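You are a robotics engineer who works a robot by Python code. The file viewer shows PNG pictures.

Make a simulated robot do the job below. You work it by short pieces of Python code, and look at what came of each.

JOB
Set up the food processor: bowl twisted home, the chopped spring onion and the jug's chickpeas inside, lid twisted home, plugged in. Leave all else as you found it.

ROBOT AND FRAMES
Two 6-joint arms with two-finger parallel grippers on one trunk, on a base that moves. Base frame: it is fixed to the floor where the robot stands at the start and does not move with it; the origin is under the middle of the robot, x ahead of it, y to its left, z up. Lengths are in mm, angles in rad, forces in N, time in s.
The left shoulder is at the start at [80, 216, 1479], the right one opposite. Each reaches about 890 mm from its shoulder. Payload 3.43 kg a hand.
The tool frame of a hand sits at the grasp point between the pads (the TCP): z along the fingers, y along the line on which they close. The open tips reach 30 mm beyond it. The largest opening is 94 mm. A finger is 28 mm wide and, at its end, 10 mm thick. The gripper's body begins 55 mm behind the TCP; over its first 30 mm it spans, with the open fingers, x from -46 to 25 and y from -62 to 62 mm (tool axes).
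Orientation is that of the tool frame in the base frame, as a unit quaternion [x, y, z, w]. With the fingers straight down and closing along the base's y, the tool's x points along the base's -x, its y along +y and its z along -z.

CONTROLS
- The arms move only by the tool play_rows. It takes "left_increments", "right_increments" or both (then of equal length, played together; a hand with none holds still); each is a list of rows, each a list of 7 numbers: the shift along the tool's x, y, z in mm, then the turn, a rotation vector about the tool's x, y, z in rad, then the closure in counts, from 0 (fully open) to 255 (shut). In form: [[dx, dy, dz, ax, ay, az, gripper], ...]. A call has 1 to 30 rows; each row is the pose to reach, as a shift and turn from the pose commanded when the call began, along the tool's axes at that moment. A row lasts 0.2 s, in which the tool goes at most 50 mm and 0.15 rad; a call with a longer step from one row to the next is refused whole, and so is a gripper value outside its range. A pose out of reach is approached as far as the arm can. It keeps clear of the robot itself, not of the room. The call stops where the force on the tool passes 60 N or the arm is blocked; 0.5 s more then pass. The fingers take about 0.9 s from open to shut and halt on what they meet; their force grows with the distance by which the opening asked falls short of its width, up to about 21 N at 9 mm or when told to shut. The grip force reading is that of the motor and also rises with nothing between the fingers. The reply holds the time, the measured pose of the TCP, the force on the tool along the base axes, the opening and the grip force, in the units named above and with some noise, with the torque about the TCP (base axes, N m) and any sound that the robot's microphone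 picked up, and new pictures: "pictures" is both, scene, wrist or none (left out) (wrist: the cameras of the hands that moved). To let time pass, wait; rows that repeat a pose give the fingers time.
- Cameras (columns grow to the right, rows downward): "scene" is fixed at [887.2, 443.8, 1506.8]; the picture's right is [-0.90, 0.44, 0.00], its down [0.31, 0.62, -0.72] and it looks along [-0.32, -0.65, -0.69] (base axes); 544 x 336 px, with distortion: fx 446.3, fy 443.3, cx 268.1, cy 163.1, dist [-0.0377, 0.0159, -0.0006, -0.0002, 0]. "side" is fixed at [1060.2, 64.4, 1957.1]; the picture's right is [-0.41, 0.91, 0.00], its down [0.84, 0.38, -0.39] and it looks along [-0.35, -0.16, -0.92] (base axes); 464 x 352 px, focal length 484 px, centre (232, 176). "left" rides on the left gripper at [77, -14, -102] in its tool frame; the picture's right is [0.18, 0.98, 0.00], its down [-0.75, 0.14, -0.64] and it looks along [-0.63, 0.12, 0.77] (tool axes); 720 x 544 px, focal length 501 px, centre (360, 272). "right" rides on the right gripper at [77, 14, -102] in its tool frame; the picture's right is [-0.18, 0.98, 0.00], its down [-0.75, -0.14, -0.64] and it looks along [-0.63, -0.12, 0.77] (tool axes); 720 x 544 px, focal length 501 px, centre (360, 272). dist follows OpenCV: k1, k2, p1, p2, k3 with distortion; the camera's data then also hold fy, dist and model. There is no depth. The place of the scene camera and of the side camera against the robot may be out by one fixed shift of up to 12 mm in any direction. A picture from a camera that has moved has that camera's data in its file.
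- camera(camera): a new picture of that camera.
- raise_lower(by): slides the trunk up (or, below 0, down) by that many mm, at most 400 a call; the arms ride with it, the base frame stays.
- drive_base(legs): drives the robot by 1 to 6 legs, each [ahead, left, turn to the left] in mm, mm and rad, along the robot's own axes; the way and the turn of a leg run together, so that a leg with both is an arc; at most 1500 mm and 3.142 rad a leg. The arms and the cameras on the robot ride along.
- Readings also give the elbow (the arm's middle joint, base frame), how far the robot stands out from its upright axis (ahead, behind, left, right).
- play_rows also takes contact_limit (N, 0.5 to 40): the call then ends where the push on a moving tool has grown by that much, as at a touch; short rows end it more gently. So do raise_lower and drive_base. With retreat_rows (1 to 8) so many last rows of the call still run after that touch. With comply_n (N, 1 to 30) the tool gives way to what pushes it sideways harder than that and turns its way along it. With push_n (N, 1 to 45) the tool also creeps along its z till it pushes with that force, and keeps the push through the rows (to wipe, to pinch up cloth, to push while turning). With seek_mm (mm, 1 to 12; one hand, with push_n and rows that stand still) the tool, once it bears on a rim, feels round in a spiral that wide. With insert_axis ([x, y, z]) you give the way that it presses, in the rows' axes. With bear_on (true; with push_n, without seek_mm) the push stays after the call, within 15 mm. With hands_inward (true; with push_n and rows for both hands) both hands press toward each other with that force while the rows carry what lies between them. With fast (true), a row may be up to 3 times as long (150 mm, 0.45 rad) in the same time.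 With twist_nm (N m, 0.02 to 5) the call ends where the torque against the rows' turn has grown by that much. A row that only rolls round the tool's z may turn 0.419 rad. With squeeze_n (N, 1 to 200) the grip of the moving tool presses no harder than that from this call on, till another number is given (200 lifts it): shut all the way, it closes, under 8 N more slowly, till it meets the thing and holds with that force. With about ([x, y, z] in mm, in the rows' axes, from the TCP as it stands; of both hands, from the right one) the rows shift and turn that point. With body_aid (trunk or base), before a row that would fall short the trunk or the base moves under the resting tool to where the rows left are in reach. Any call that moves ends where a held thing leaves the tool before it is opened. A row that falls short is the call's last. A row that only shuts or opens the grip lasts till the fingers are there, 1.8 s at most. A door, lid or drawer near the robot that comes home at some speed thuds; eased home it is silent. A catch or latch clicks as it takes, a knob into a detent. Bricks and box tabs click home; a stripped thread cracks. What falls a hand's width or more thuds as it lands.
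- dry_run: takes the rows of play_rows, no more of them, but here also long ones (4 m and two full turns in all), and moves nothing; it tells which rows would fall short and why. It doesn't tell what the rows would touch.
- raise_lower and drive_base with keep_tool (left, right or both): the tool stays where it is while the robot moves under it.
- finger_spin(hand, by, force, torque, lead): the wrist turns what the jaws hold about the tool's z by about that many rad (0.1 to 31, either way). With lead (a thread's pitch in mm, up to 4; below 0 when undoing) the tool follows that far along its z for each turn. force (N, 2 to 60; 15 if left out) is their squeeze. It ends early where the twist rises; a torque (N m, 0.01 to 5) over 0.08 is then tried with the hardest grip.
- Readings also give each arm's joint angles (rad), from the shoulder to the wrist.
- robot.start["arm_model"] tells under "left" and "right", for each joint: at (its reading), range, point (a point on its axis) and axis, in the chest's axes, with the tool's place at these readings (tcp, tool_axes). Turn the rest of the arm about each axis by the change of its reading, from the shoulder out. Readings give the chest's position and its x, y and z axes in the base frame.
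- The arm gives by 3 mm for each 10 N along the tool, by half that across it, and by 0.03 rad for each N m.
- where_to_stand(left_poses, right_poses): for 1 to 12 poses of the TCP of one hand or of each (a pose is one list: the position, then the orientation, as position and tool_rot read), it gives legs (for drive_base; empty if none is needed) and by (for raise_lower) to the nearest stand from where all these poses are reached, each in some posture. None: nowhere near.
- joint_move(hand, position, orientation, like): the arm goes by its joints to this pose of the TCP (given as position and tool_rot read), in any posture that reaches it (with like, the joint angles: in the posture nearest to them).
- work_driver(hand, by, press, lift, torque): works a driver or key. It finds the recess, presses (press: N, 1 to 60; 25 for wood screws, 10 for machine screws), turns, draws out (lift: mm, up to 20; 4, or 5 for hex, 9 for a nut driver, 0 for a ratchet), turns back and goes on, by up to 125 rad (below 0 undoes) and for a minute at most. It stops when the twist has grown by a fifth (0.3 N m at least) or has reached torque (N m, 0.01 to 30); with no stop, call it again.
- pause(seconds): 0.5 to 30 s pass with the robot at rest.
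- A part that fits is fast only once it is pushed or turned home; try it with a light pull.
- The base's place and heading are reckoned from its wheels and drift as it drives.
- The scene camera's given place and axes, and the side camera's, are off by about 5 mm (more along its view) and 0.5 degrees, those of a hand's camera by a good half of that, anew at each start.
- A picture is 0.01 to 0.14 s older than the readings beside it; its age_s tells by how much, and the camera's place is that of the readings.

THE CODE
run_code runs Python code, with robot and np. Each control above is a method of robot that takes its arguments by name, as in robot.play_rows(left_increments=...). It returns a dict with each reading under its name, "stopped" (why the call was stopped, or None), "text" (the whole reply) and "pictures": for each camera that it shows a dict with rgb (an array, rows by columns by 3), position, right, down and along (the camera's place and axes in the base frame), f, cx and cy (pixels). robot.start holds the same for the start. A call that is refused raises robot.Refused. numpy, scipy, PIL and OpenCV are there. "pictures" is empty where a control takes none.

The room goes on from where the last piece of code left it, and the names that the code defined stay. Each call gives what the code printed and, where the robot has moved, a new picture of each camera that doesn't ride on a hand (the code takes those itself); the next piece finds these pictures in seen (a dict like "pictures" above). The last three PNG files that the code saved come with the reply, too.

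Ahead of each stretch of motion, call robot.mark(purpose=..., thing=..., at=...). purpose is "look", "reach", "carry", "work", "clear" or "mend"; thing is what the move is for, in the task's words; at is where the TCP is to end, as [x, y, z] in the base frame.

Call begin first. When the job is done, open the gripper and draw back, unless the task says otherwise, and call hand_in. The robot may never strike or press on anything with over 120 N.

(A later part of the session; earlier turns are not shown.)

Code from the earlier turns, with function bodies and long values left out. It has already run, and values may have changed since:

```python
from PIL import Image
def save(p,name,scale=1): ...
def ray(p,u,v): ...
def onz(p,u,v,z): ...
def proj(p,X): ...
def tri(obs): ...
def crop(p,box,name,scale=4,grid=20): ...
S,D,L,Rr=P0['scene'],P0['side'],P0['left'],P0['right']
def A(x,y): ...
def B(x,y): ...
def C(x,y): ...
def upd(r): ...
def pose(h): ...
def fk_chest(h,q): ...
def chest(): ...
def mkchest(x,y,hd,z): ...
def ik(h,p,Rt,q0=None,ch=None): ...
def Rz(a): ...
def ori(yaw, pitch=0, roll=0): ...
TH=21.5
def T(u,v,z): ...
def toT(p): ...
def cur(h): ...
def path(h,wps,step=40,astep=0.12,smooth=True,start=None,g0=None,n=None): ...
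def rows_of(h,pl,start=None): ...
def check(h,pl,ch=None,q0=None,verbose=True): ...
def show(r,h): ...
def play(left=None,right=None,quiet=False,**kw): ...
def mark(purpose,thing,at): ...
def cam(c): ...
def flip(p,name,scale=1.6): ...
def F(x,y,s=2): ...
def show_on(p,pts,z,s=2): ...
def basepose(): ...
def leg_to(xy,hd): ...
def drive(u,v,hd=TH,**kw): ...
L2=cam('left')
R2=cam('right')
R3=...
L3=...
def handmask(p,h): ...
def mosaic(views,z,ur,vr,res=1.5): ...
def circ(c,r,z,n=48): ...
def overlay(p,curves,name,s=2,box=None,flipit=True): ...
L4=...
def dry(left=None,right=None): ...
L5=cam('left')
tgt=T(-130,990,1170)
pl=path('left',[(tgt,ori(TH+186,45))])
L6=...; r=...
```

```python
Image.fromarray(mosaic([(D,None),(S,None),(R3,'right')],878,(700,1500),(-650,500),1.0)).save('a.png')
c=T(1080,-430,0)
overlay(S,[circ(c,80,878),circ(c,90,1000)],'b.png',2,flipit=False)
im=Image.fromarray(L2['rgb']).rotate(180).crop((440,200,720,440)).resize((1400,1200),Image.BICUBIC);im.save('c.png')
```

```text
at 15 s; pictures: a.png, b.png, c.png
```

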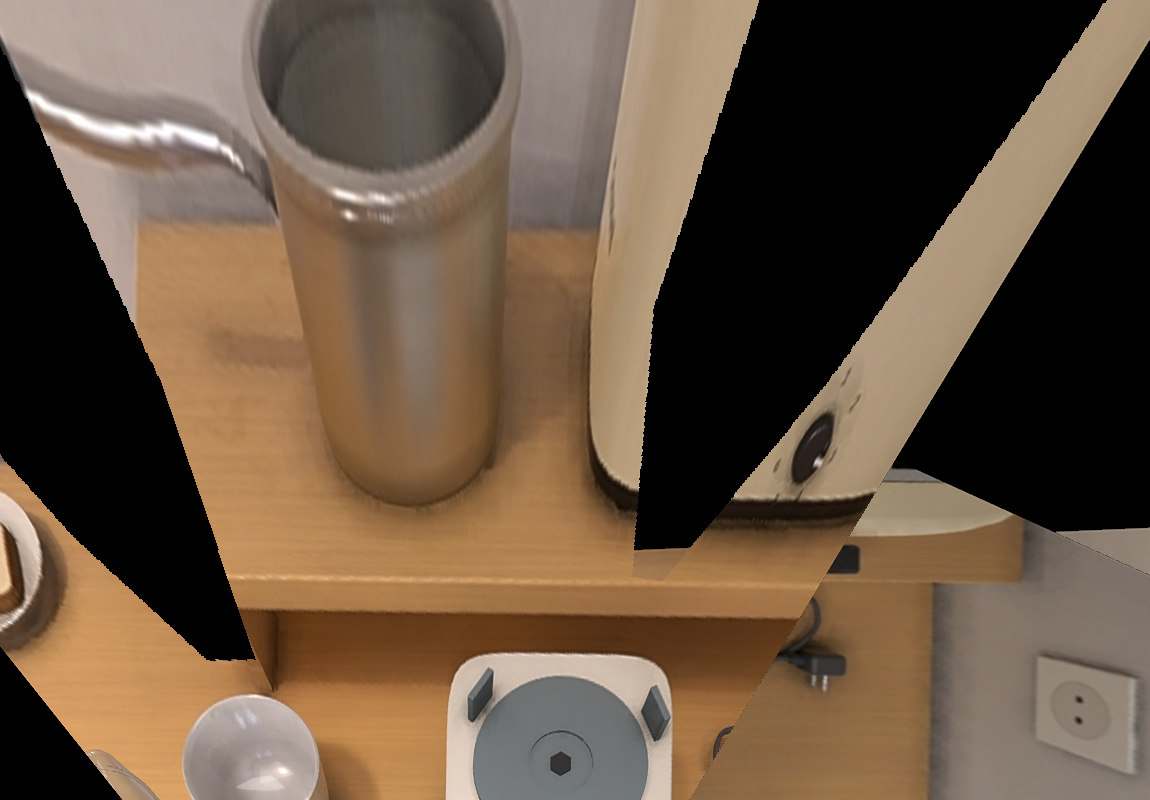

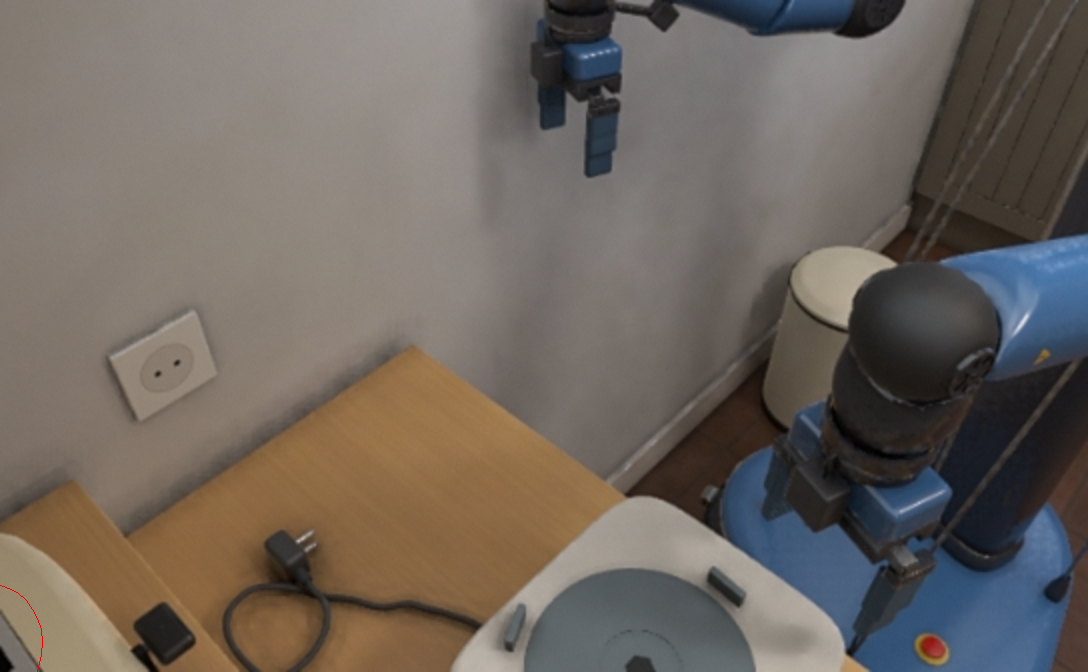

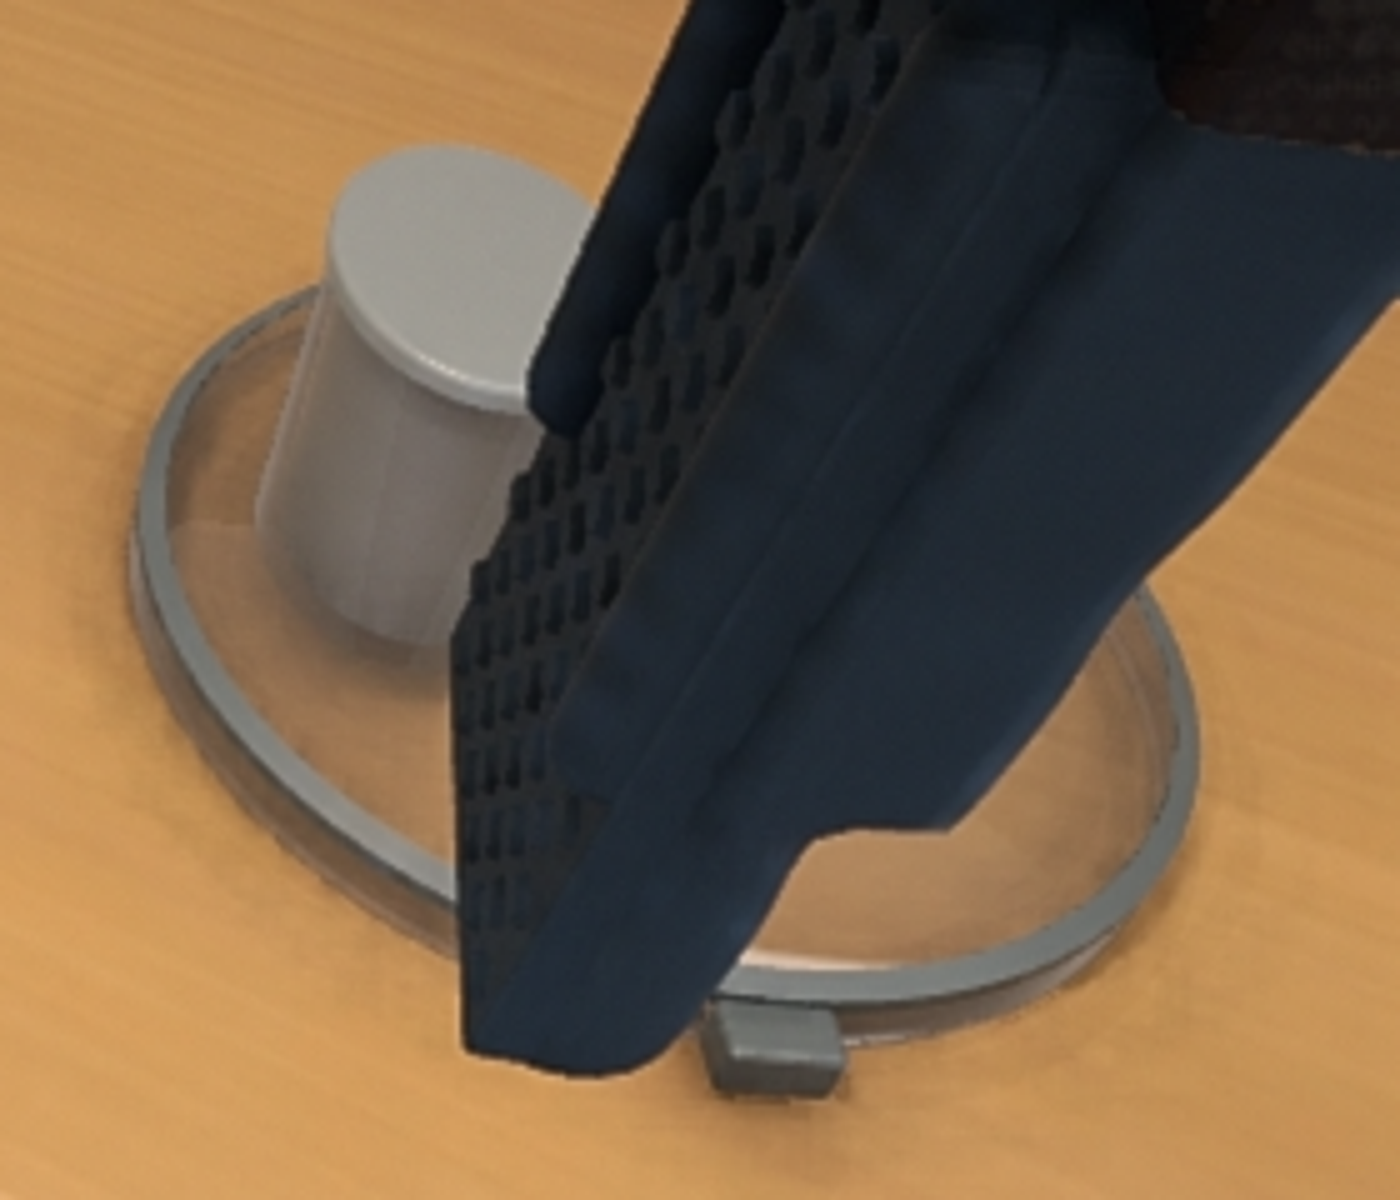

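```python
tgt=T(-170,990,1200)
pl=path('left',[(tgt,ori(TH+186,52,-18))])
w,q=check('left',pl)
print(toT(pl[-1][1].apply([-0.63,0.12,0.77])*100),toT(L6['along']*100))
r=dry(left=pl)
if 'every row' in r['text']:
    mark('look','bowl',tgt)
    r=play(left=pl)
    L7=cam('left');flip(L7,'a.png',2)
```

```text
left n 5 ik worst 0.0 jump 0.07 end [ 1.77  0.51  0.    1.64 -0.96 -1.86  1.37] min [ 1.73  0.49  0.    1.64 -0.96 -1.93  1.16] max [ 1.77  0.51  0.    1.65 -0.87 -1.86  1.37]
[-91.5 -40.7  -3.1] [-97.1 -22.2  -9. ]
DRY: every row is in reach
left t 16.4 stop: None | pos [-521.4  857.2 1200.4] T [-171.   988.6 1200.4] z [-0.698 -0.37  -0.613] y [ 0.612 -0.752 -0.244] F [0.1, 0.3, 0.3] M [-0.02, 0.01, -0.01] w 93.8 g 0.1 q [1.772, 0.511, 0.0, 1.646, -0.965, -1.866, 1.365]
   left joints allow a turn about the tool's z of [4.363, -1.571]
  text: ["left joints allow a turn about the tool's z of: [4.363, -1.571]"]
at 16 s; pictures: scene, side, a.png
```

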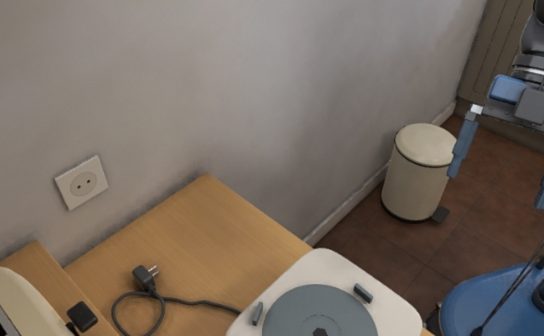

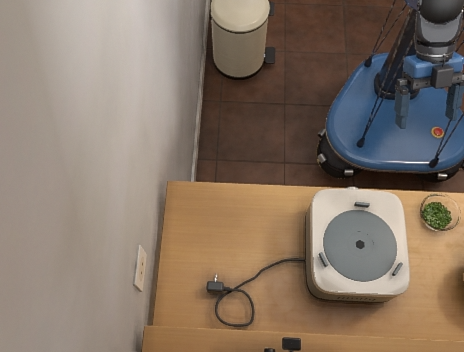

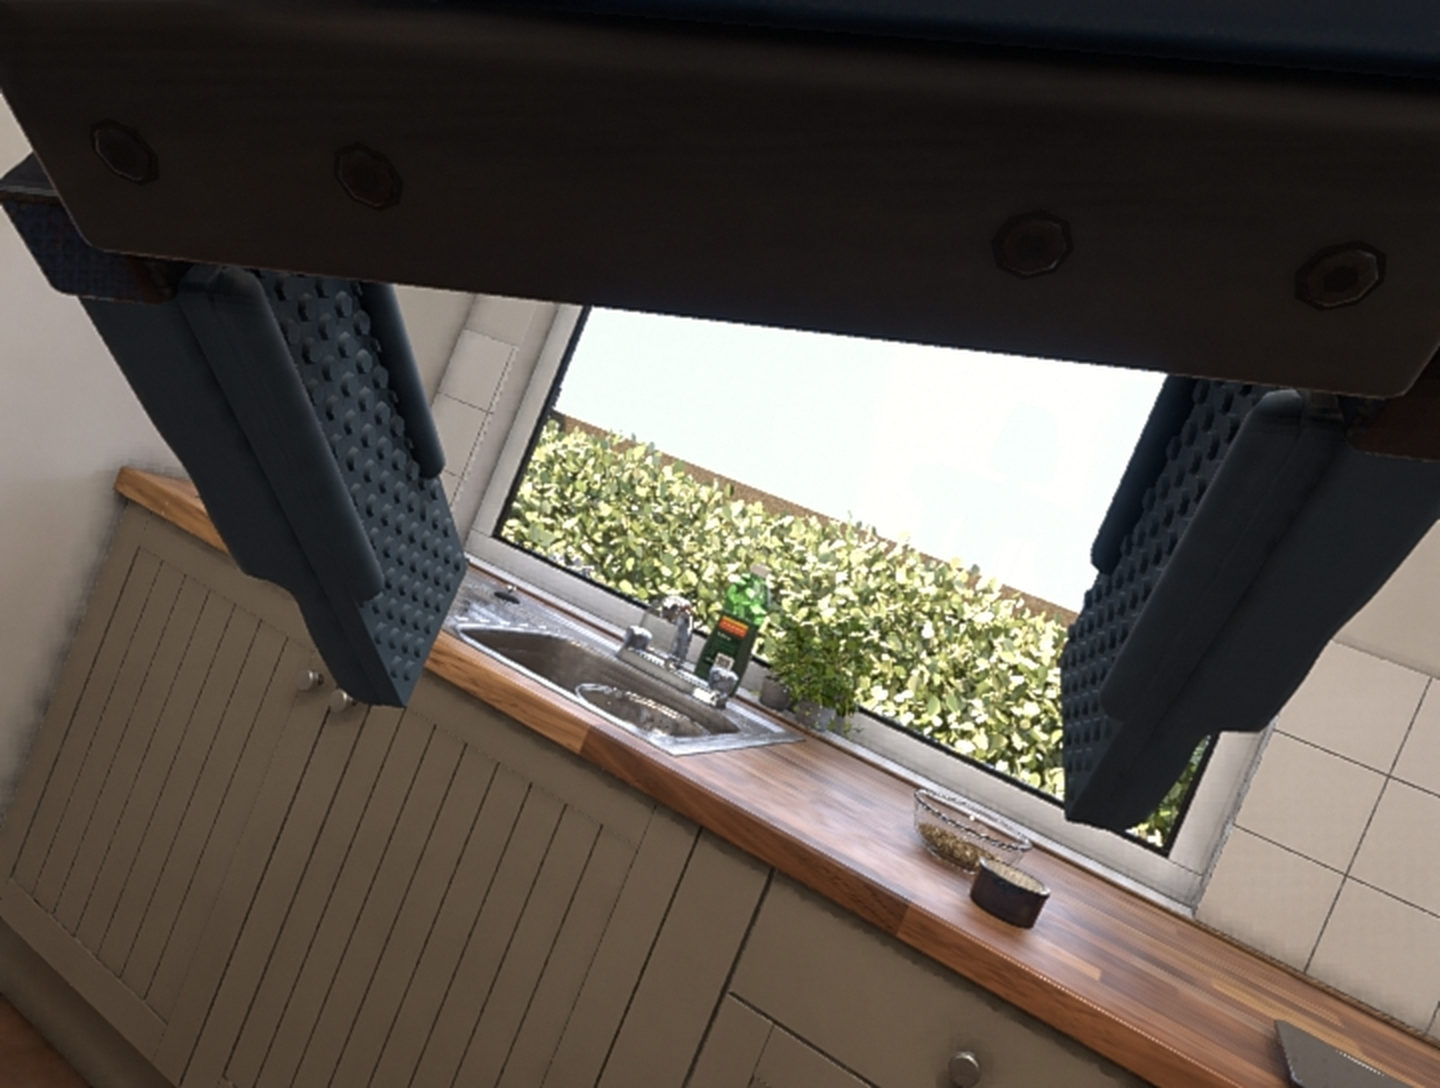

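```python
def fcrop(p,box,name,s=5,grid=20):
    # box in the flipped picture at scale 1
    im=Image.fromarray(p['rgb']).rotate(180).crop(box);im=im.resize((int(im.width*s),int(im.height*s)),Image.BICUBIC);im.save(name)
    return lambda x,y:(720-(box[0]+x/s)-0.5,544-(box[1]+y/s)-0.5)
f6=fcrop(L6,(200,240,360,350),'a.png',9)
f7=fcrop(L7,(210,270,420,400),'b.png',7)
```

```text
at 16 s; pictures: a.png, b.png
```

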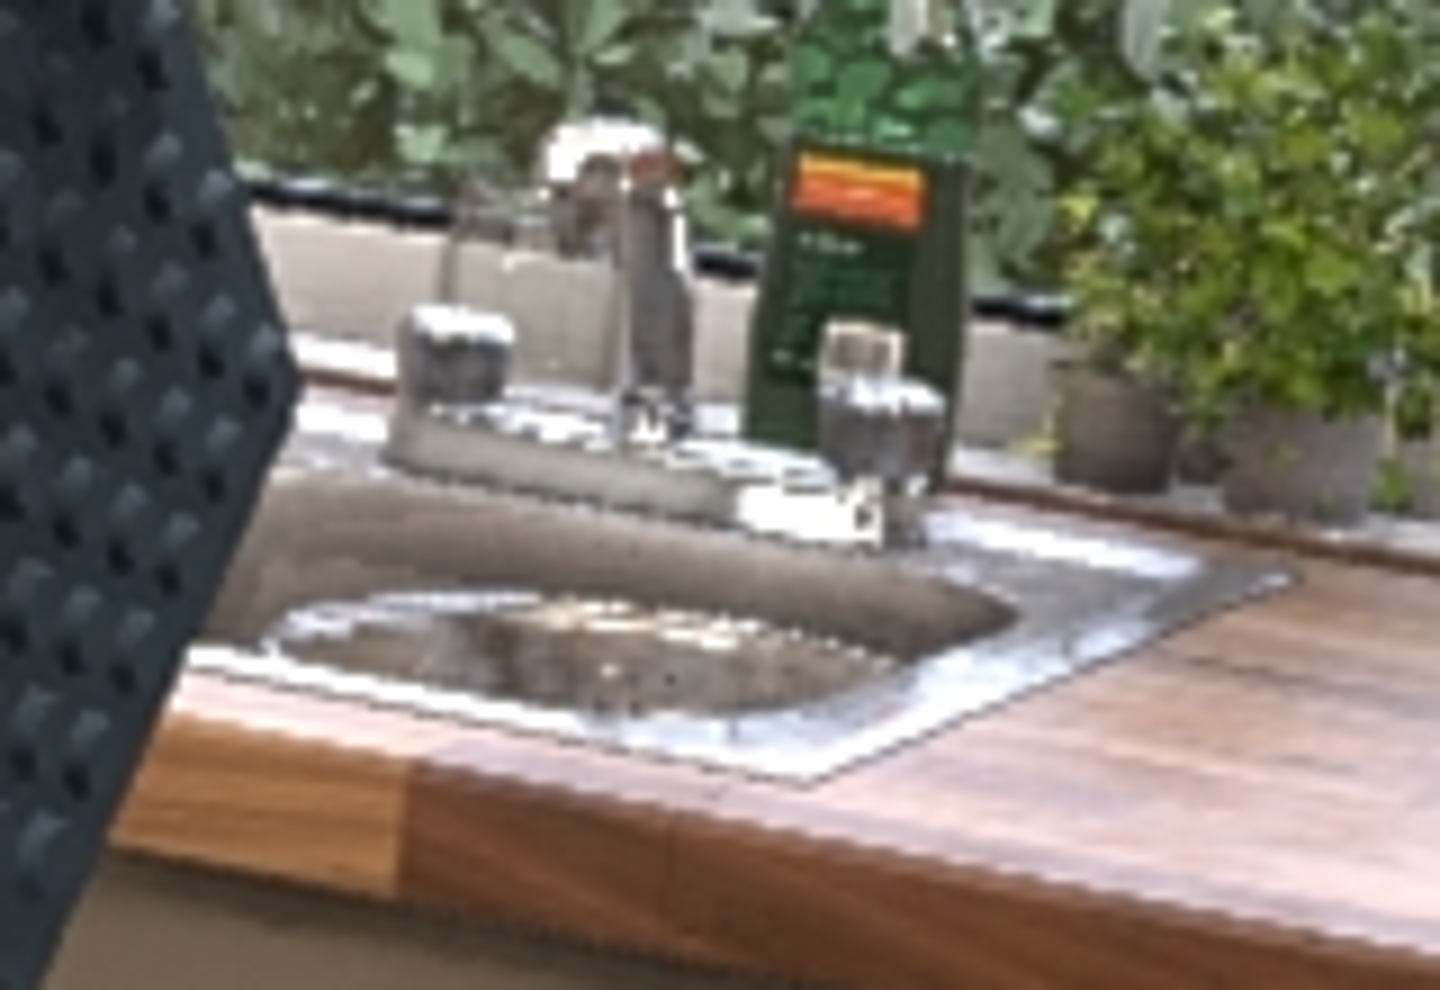

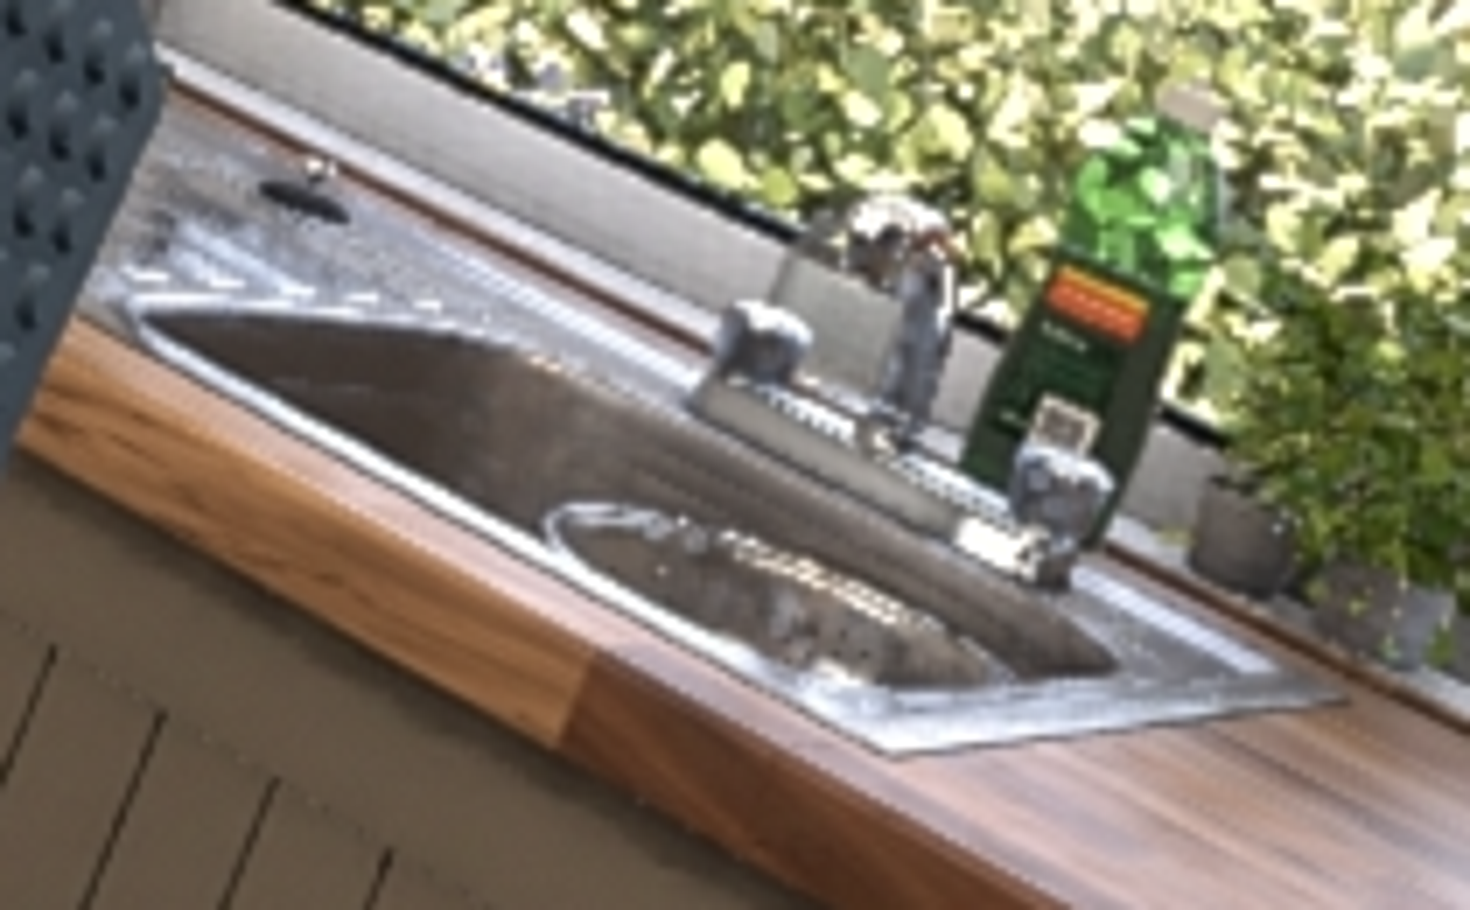

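```python
m=mosaic([(L5,'left'),(L7,'left'),(L6,'left'),(L3,'left'),(L4,'left')],900,(-2000,1500),(-700,2900),2.6)
Image.fromarray(m).save('a.png')
```

```text
at 16 s; pictures: a.png
```

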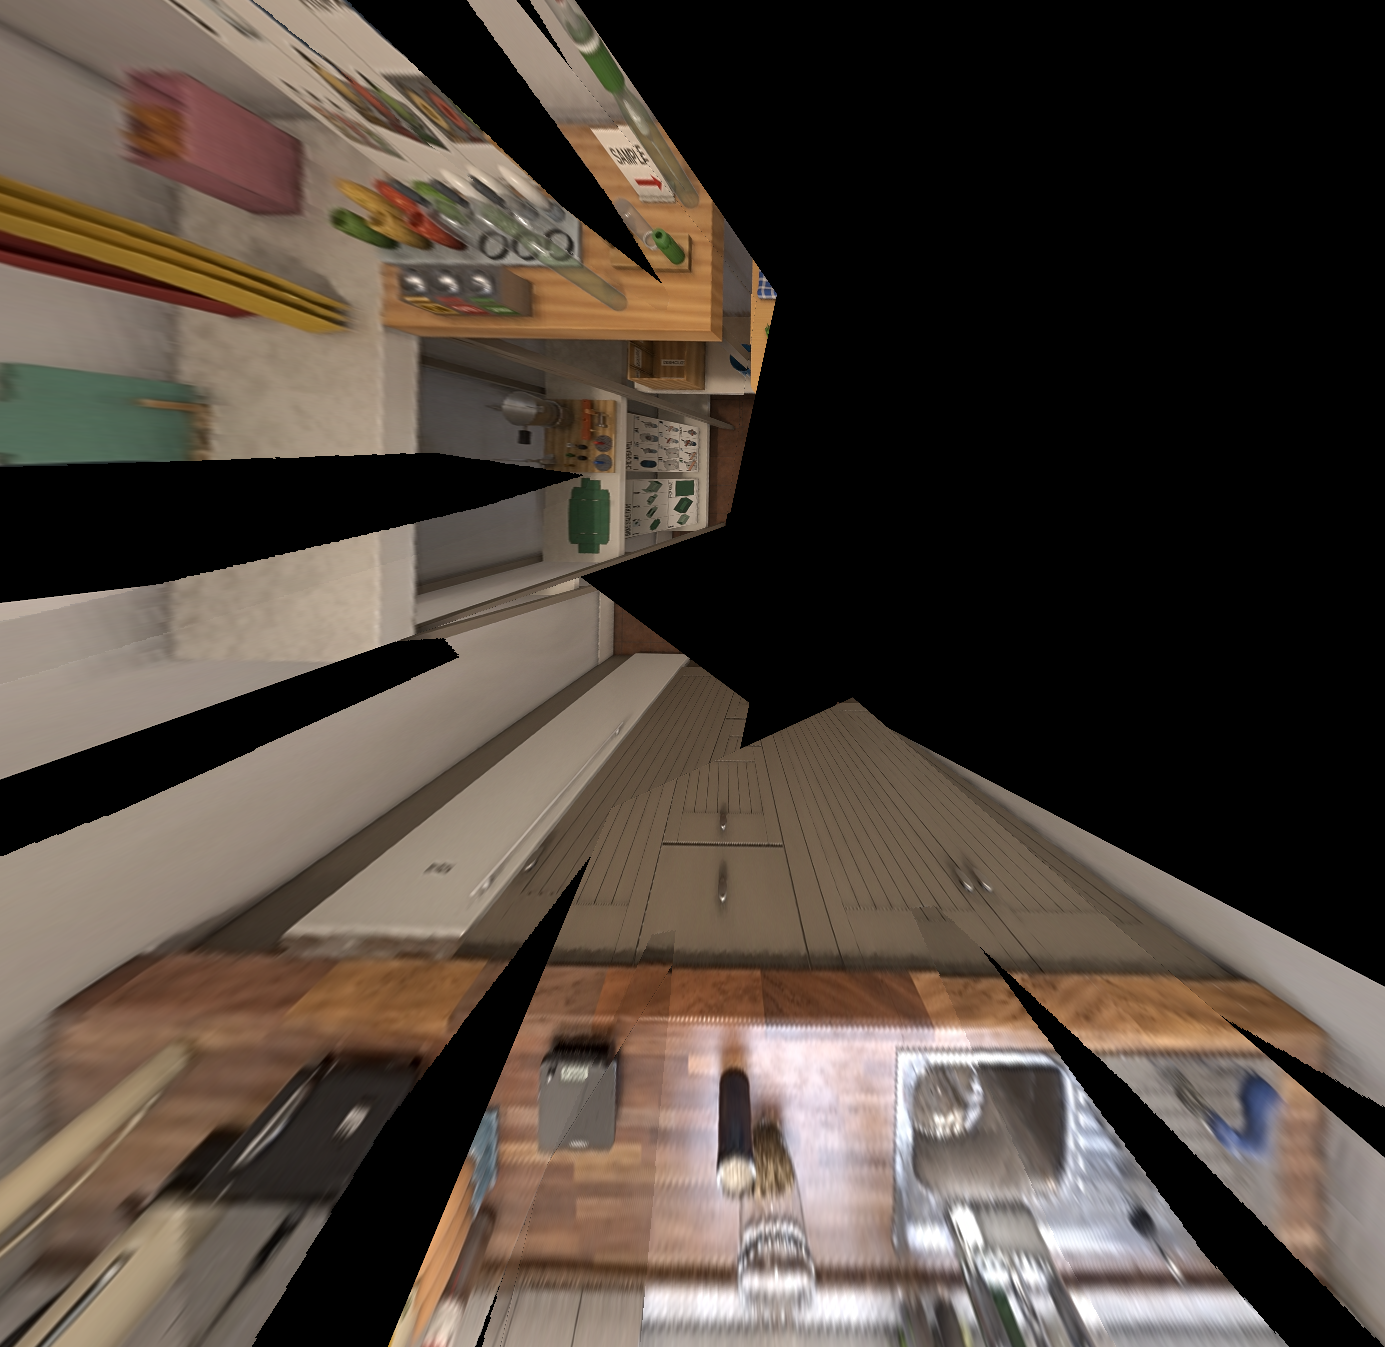

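```python
tgt=T(-30,980,1200)
pl=path('left',[(tgt,ori(TH+146,52))])
w,q=check('left',pl)
r=dry(left=pl)
if 'every row' in r['text']:
    mark('look','bowl',tgt)
    r=play(left=pl)
    L8=cam('left');flip(L8,'a.png',2)
    tgt=T(200,950,1200)
    pl=path('left',[(tgt,ori(TH+84,52))])
    r=dry(left=pl)
    if 'every row' in r['text']:
        mark('look','bowl',tgt)
        r=play(left=pl)
        L9=cam('left');flip(L9,'b.png',2)
```

```text
left n 10 ik worst 0.0 jump 0.08 end [ 1.52  0.22  0.    2.11 -0.76 -1.71  0.68] min [ 1.52  0.22  0.    1.67 -0.96 -1.85  0.68] max [ 1.75  0.5   0.    2.11 -0.76 -1.71  1.33]
DRY: every row is in reach
left t 18.9 stop: None | pos [-387.7  900.8 1200. ] T [ -30.6  980.2 1200. ] z [-0.773  0.167 -0.612] y [-0.214 -0.977  0.003] F [-0.8, -0.1, 0.5] M [-0.03, -0.01, 0.03] w 93.8 g 0.0 q [1.522, 0.218, 0.0, 2.112, -0.761, -1.705, 0.682]
   left joints allow a turn about the tool's z of [3.665, -2.269]
  text: ["left joints allow a turn about the tool's z of: [3.665, -2.269]"]
DRY: every row is in reach
left t 22.0 stop: None | pos [-163.4  957.9 1197.9] T [ 199.   951.1 1197.9] z [-0.215  0.756 -0.618] y [-0.962 -0.272  0.002] F [0.3, 0.0, 0.5] M [-0.01, 0.02, -0.02] w 93.8 g 0.0 q [1.222, 0.021, 0.0, 2.372, -0.208, -1.508, 0.176]
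   left joints allow a turn about the tool's z of [3.142, -2.793]
  text: ["left joints allow a turn about the tool's z of: [3.142, -2.793]"]
at 22 s; pictures: scene, side, a.png, b.png
```

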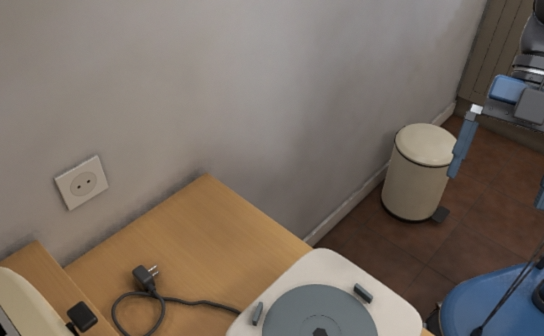

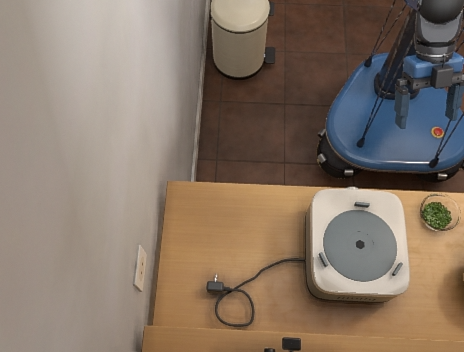

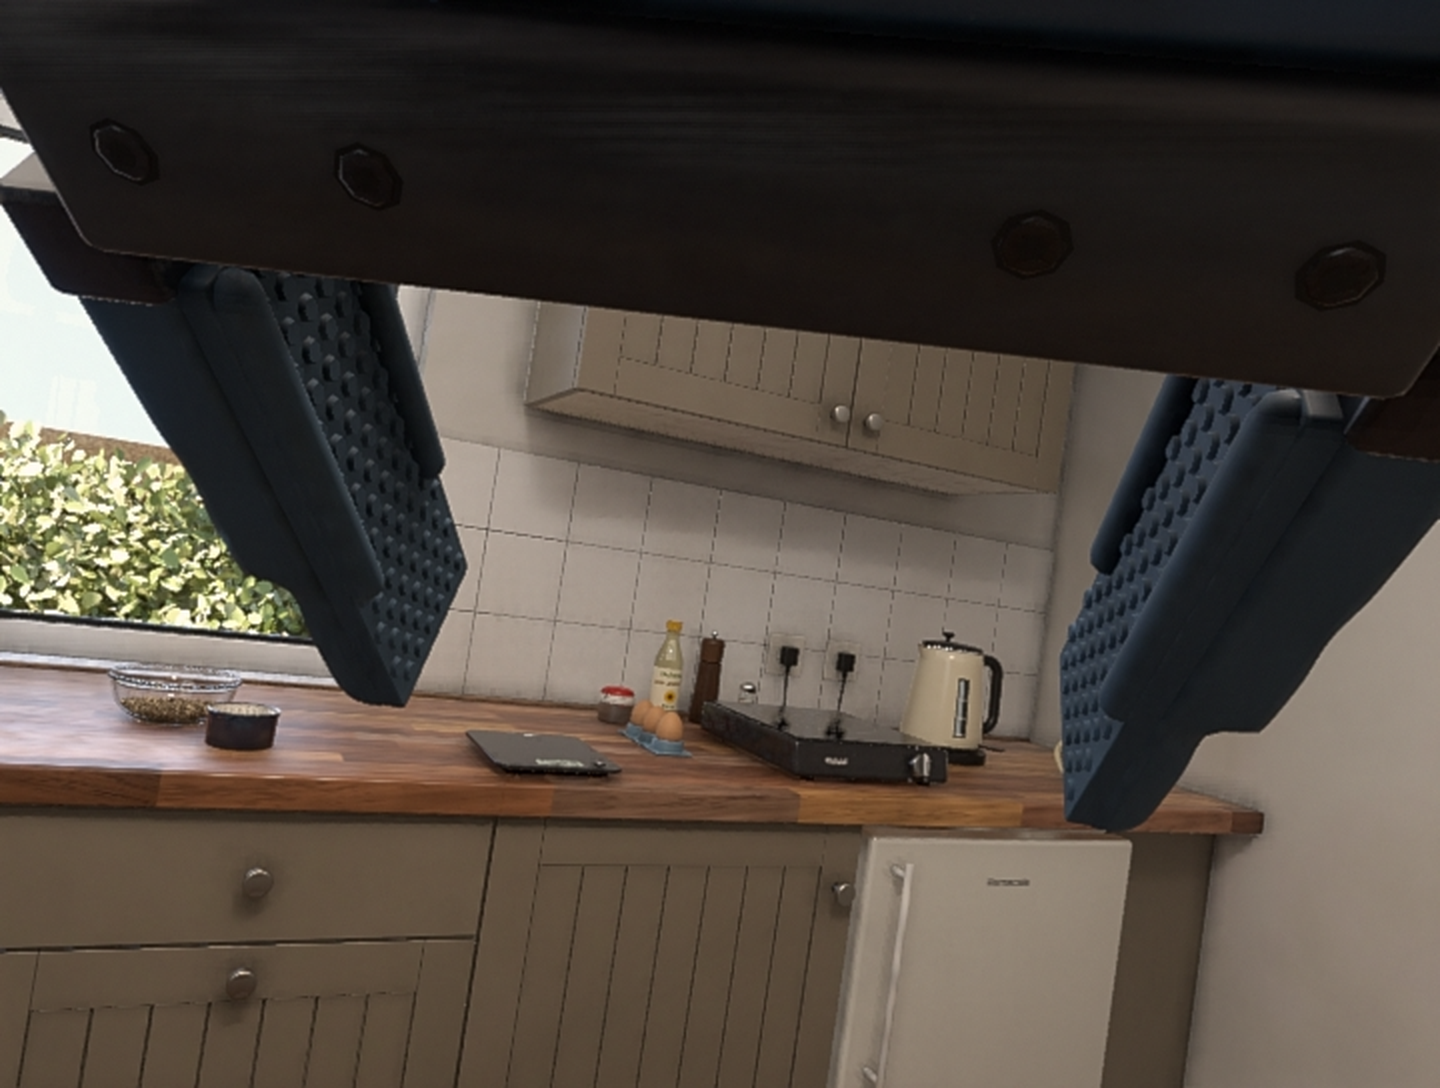

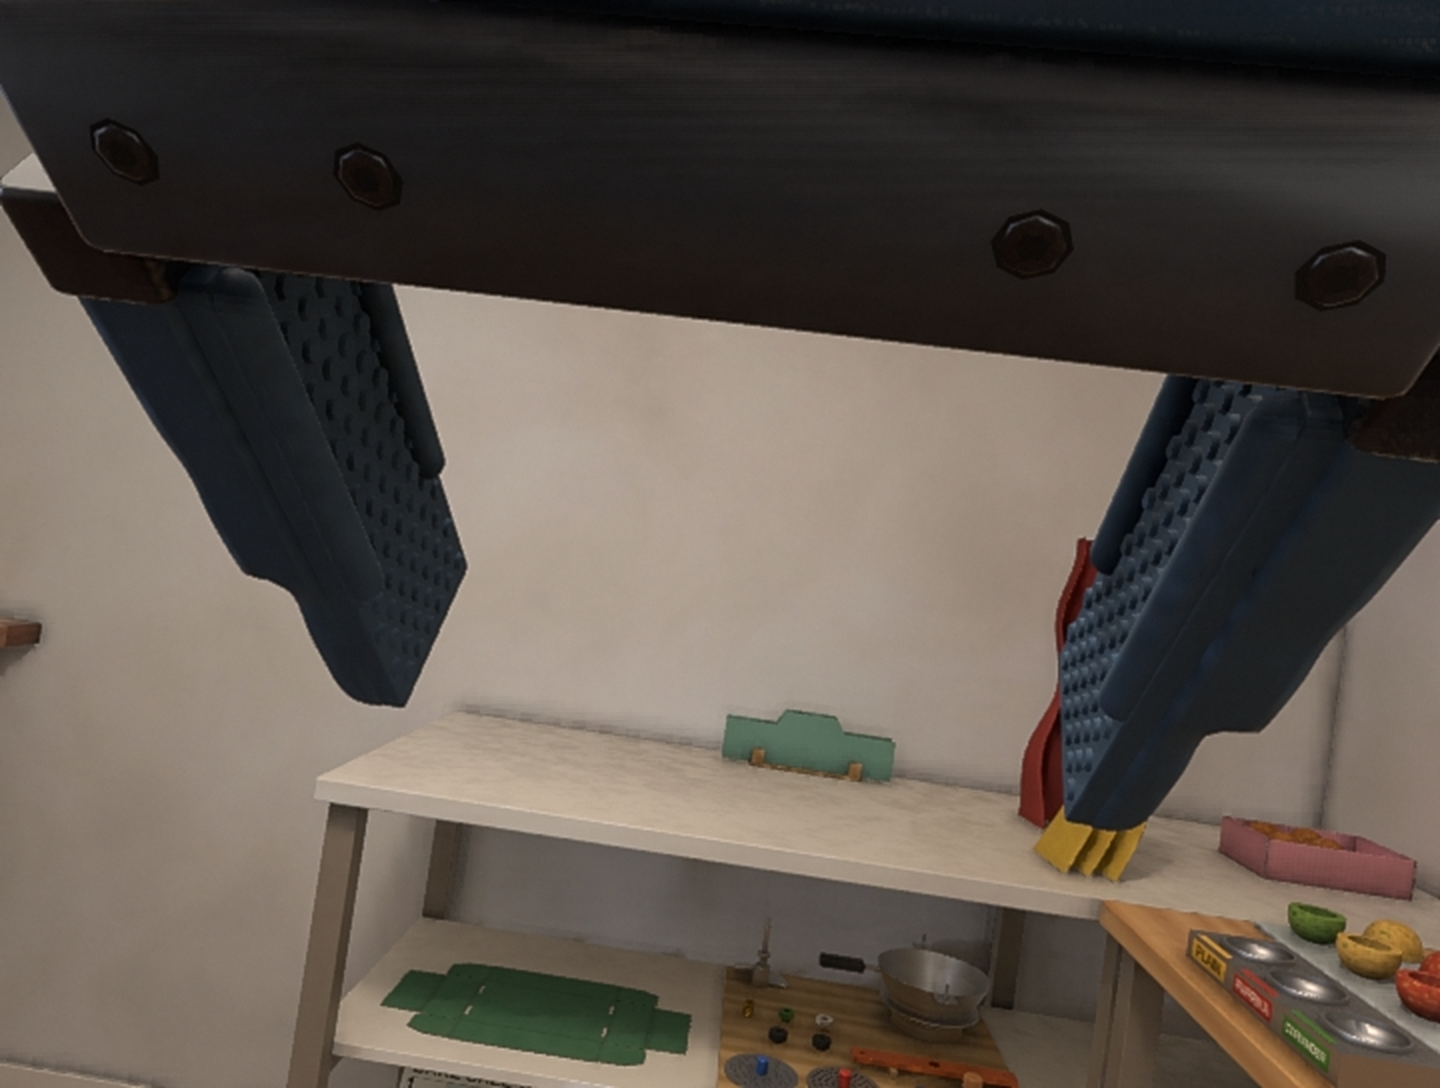

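```python
tgt=T(450,720,1190)
pl=path('left',[(T(370,870,1200),ori(TH+40,48)),(tgt,ori(TH-12,42))])
w,q=check('left',pl)
r=dry(left=pl)
if 'every row' in r['text']:
    mark('look','bowl',tgt)
    r=play(left=pl)
    L10=cam('left');flip(L10,'a.png',2)
```

```text
left n 16 ik worst 0.0 jump 0.07 end [ 0.79  0.15  0.    2.27  0.63 -1.89 -0.61] min [ 0.79  0.02  0.    2.27 -0.18 -1.89 -0.61] max [ 1.21  0.15  0.    2.4   0.63 -1.51  0.15]
DRY: every row is in reach
left t 25.7 stop: None | pos [ 153.6  835.6 1188.3] T [ 449.2  721.2 1188.3] z [ 0.657  0.11  -0.746] y [-0.168  0.986 -0.002] F [0.6, 0.6, 0.9] M [0.0, 0.02, 0.02] w 93.8 g 0.0 q [0.785, 0.152, 0.0, 2.274, 0.623, -1.895, -0.609]
   left joints allow a turn about the tool's z of [2.269, -3.491]
  text: ["left joints allow a turn about the tool's z of: [2.269, -3.491]"]
at 26 s; pictures: scene, side, a.png
```

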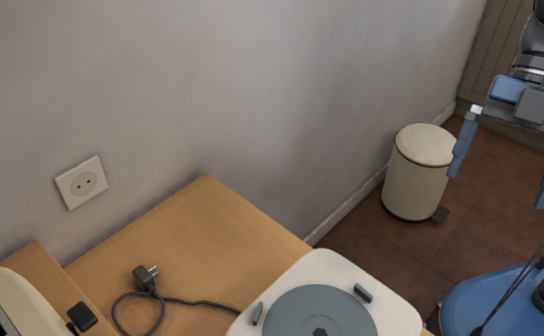

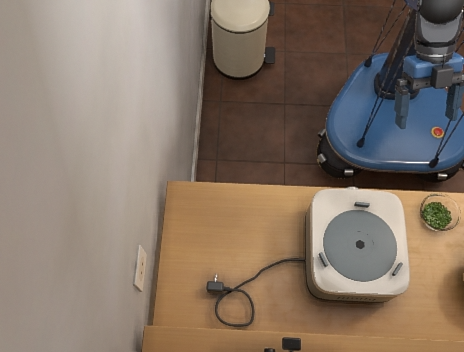

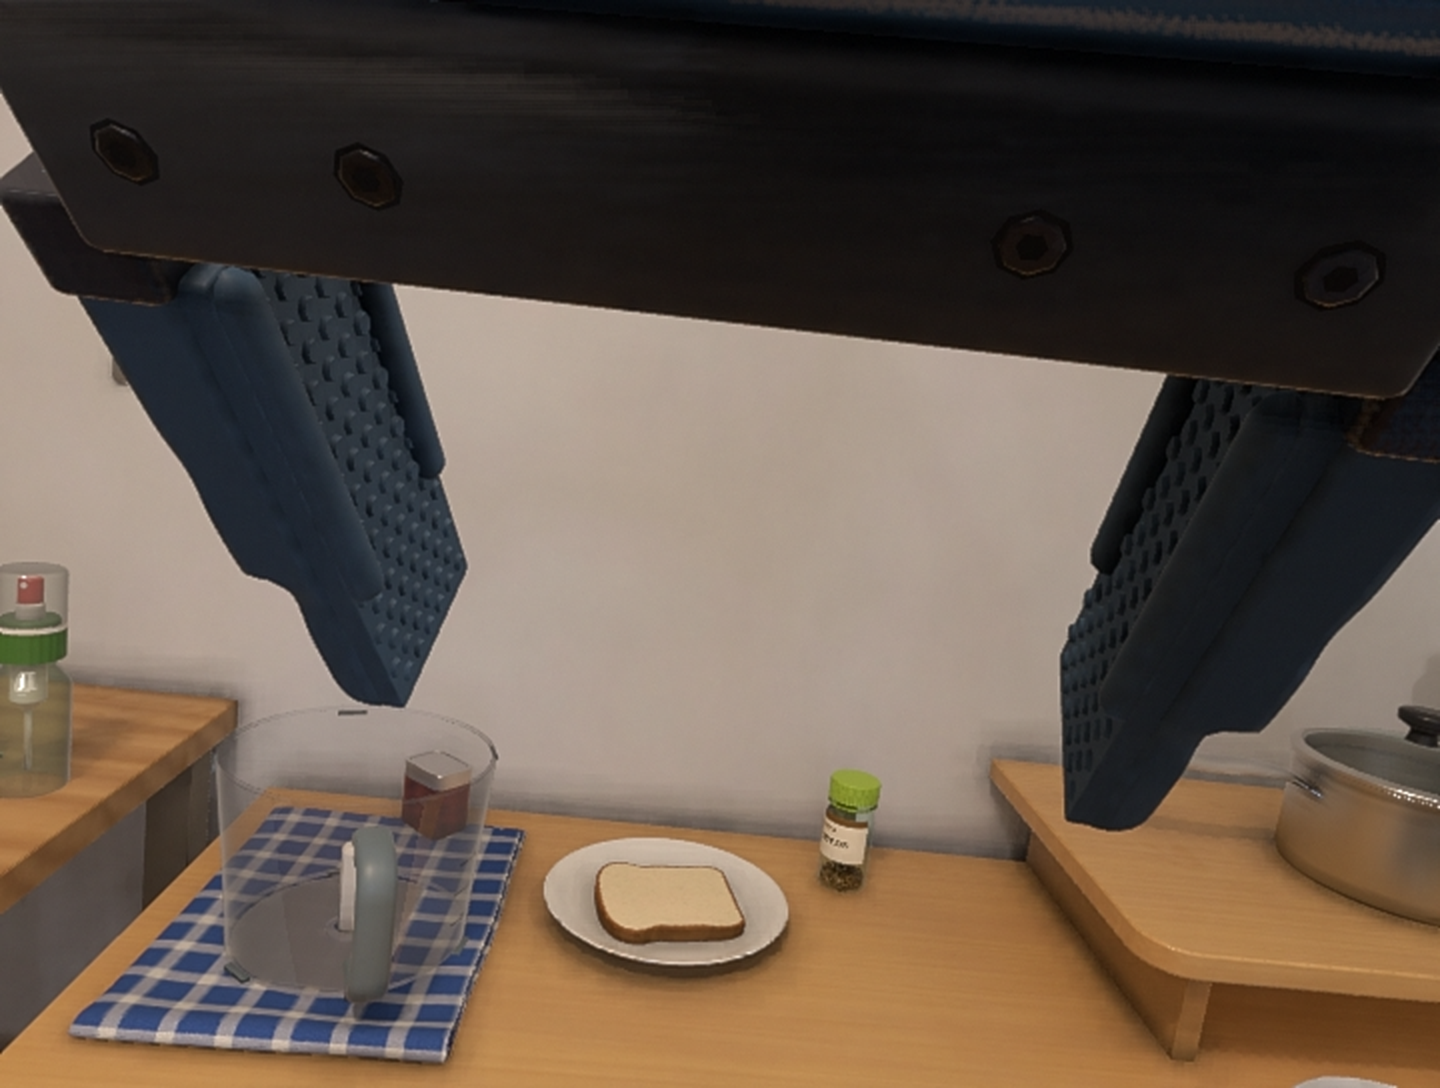

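```python
f10=fcrop(L10,(80,335,280,535),'a.png',7)
show_on(L10,dict(front=(340,992),left=(222,945),right=(466,935),post=(345,928),cloth1=(72,1035),cloth2=(445,1058)),772)
```

```text
front [974.  895.8 772. ]
left [1018.9  993.1  772. ]
right [1056.4  824.6  772. ]
post [1053.1  915.7  772. ]
cloth1 [ 912.4 1039.3  772. ]
cloth2 [914.  812.4 772. ]
at 26 s; pictures: a.png
```

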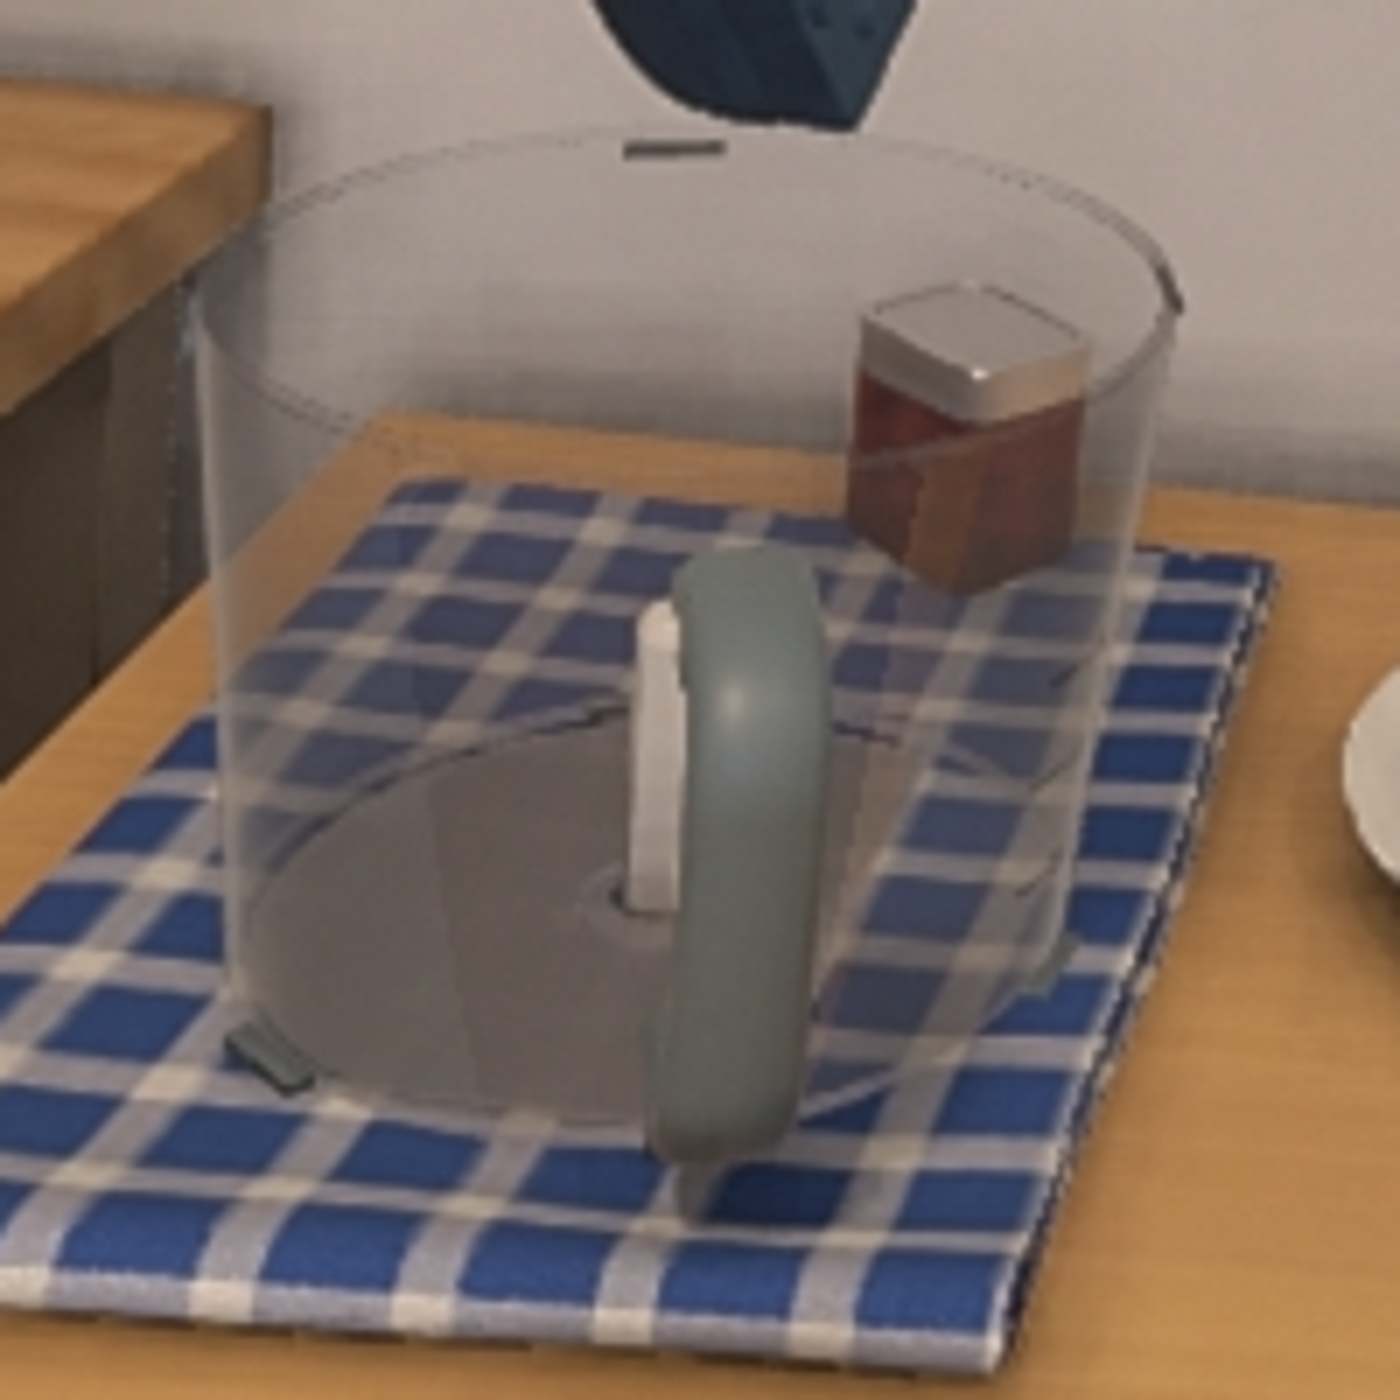

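```python
f3=fcrop(R3,(390,400,670,544),'a.png',5)
fl=fcrop(L,(380,230,560,340),'b.png',7)
fr2=fcrop(R2,(320,150,520,260),'c.png',7)
```

```text
at 26 s; pictures: a.png, b.png, c.png
```

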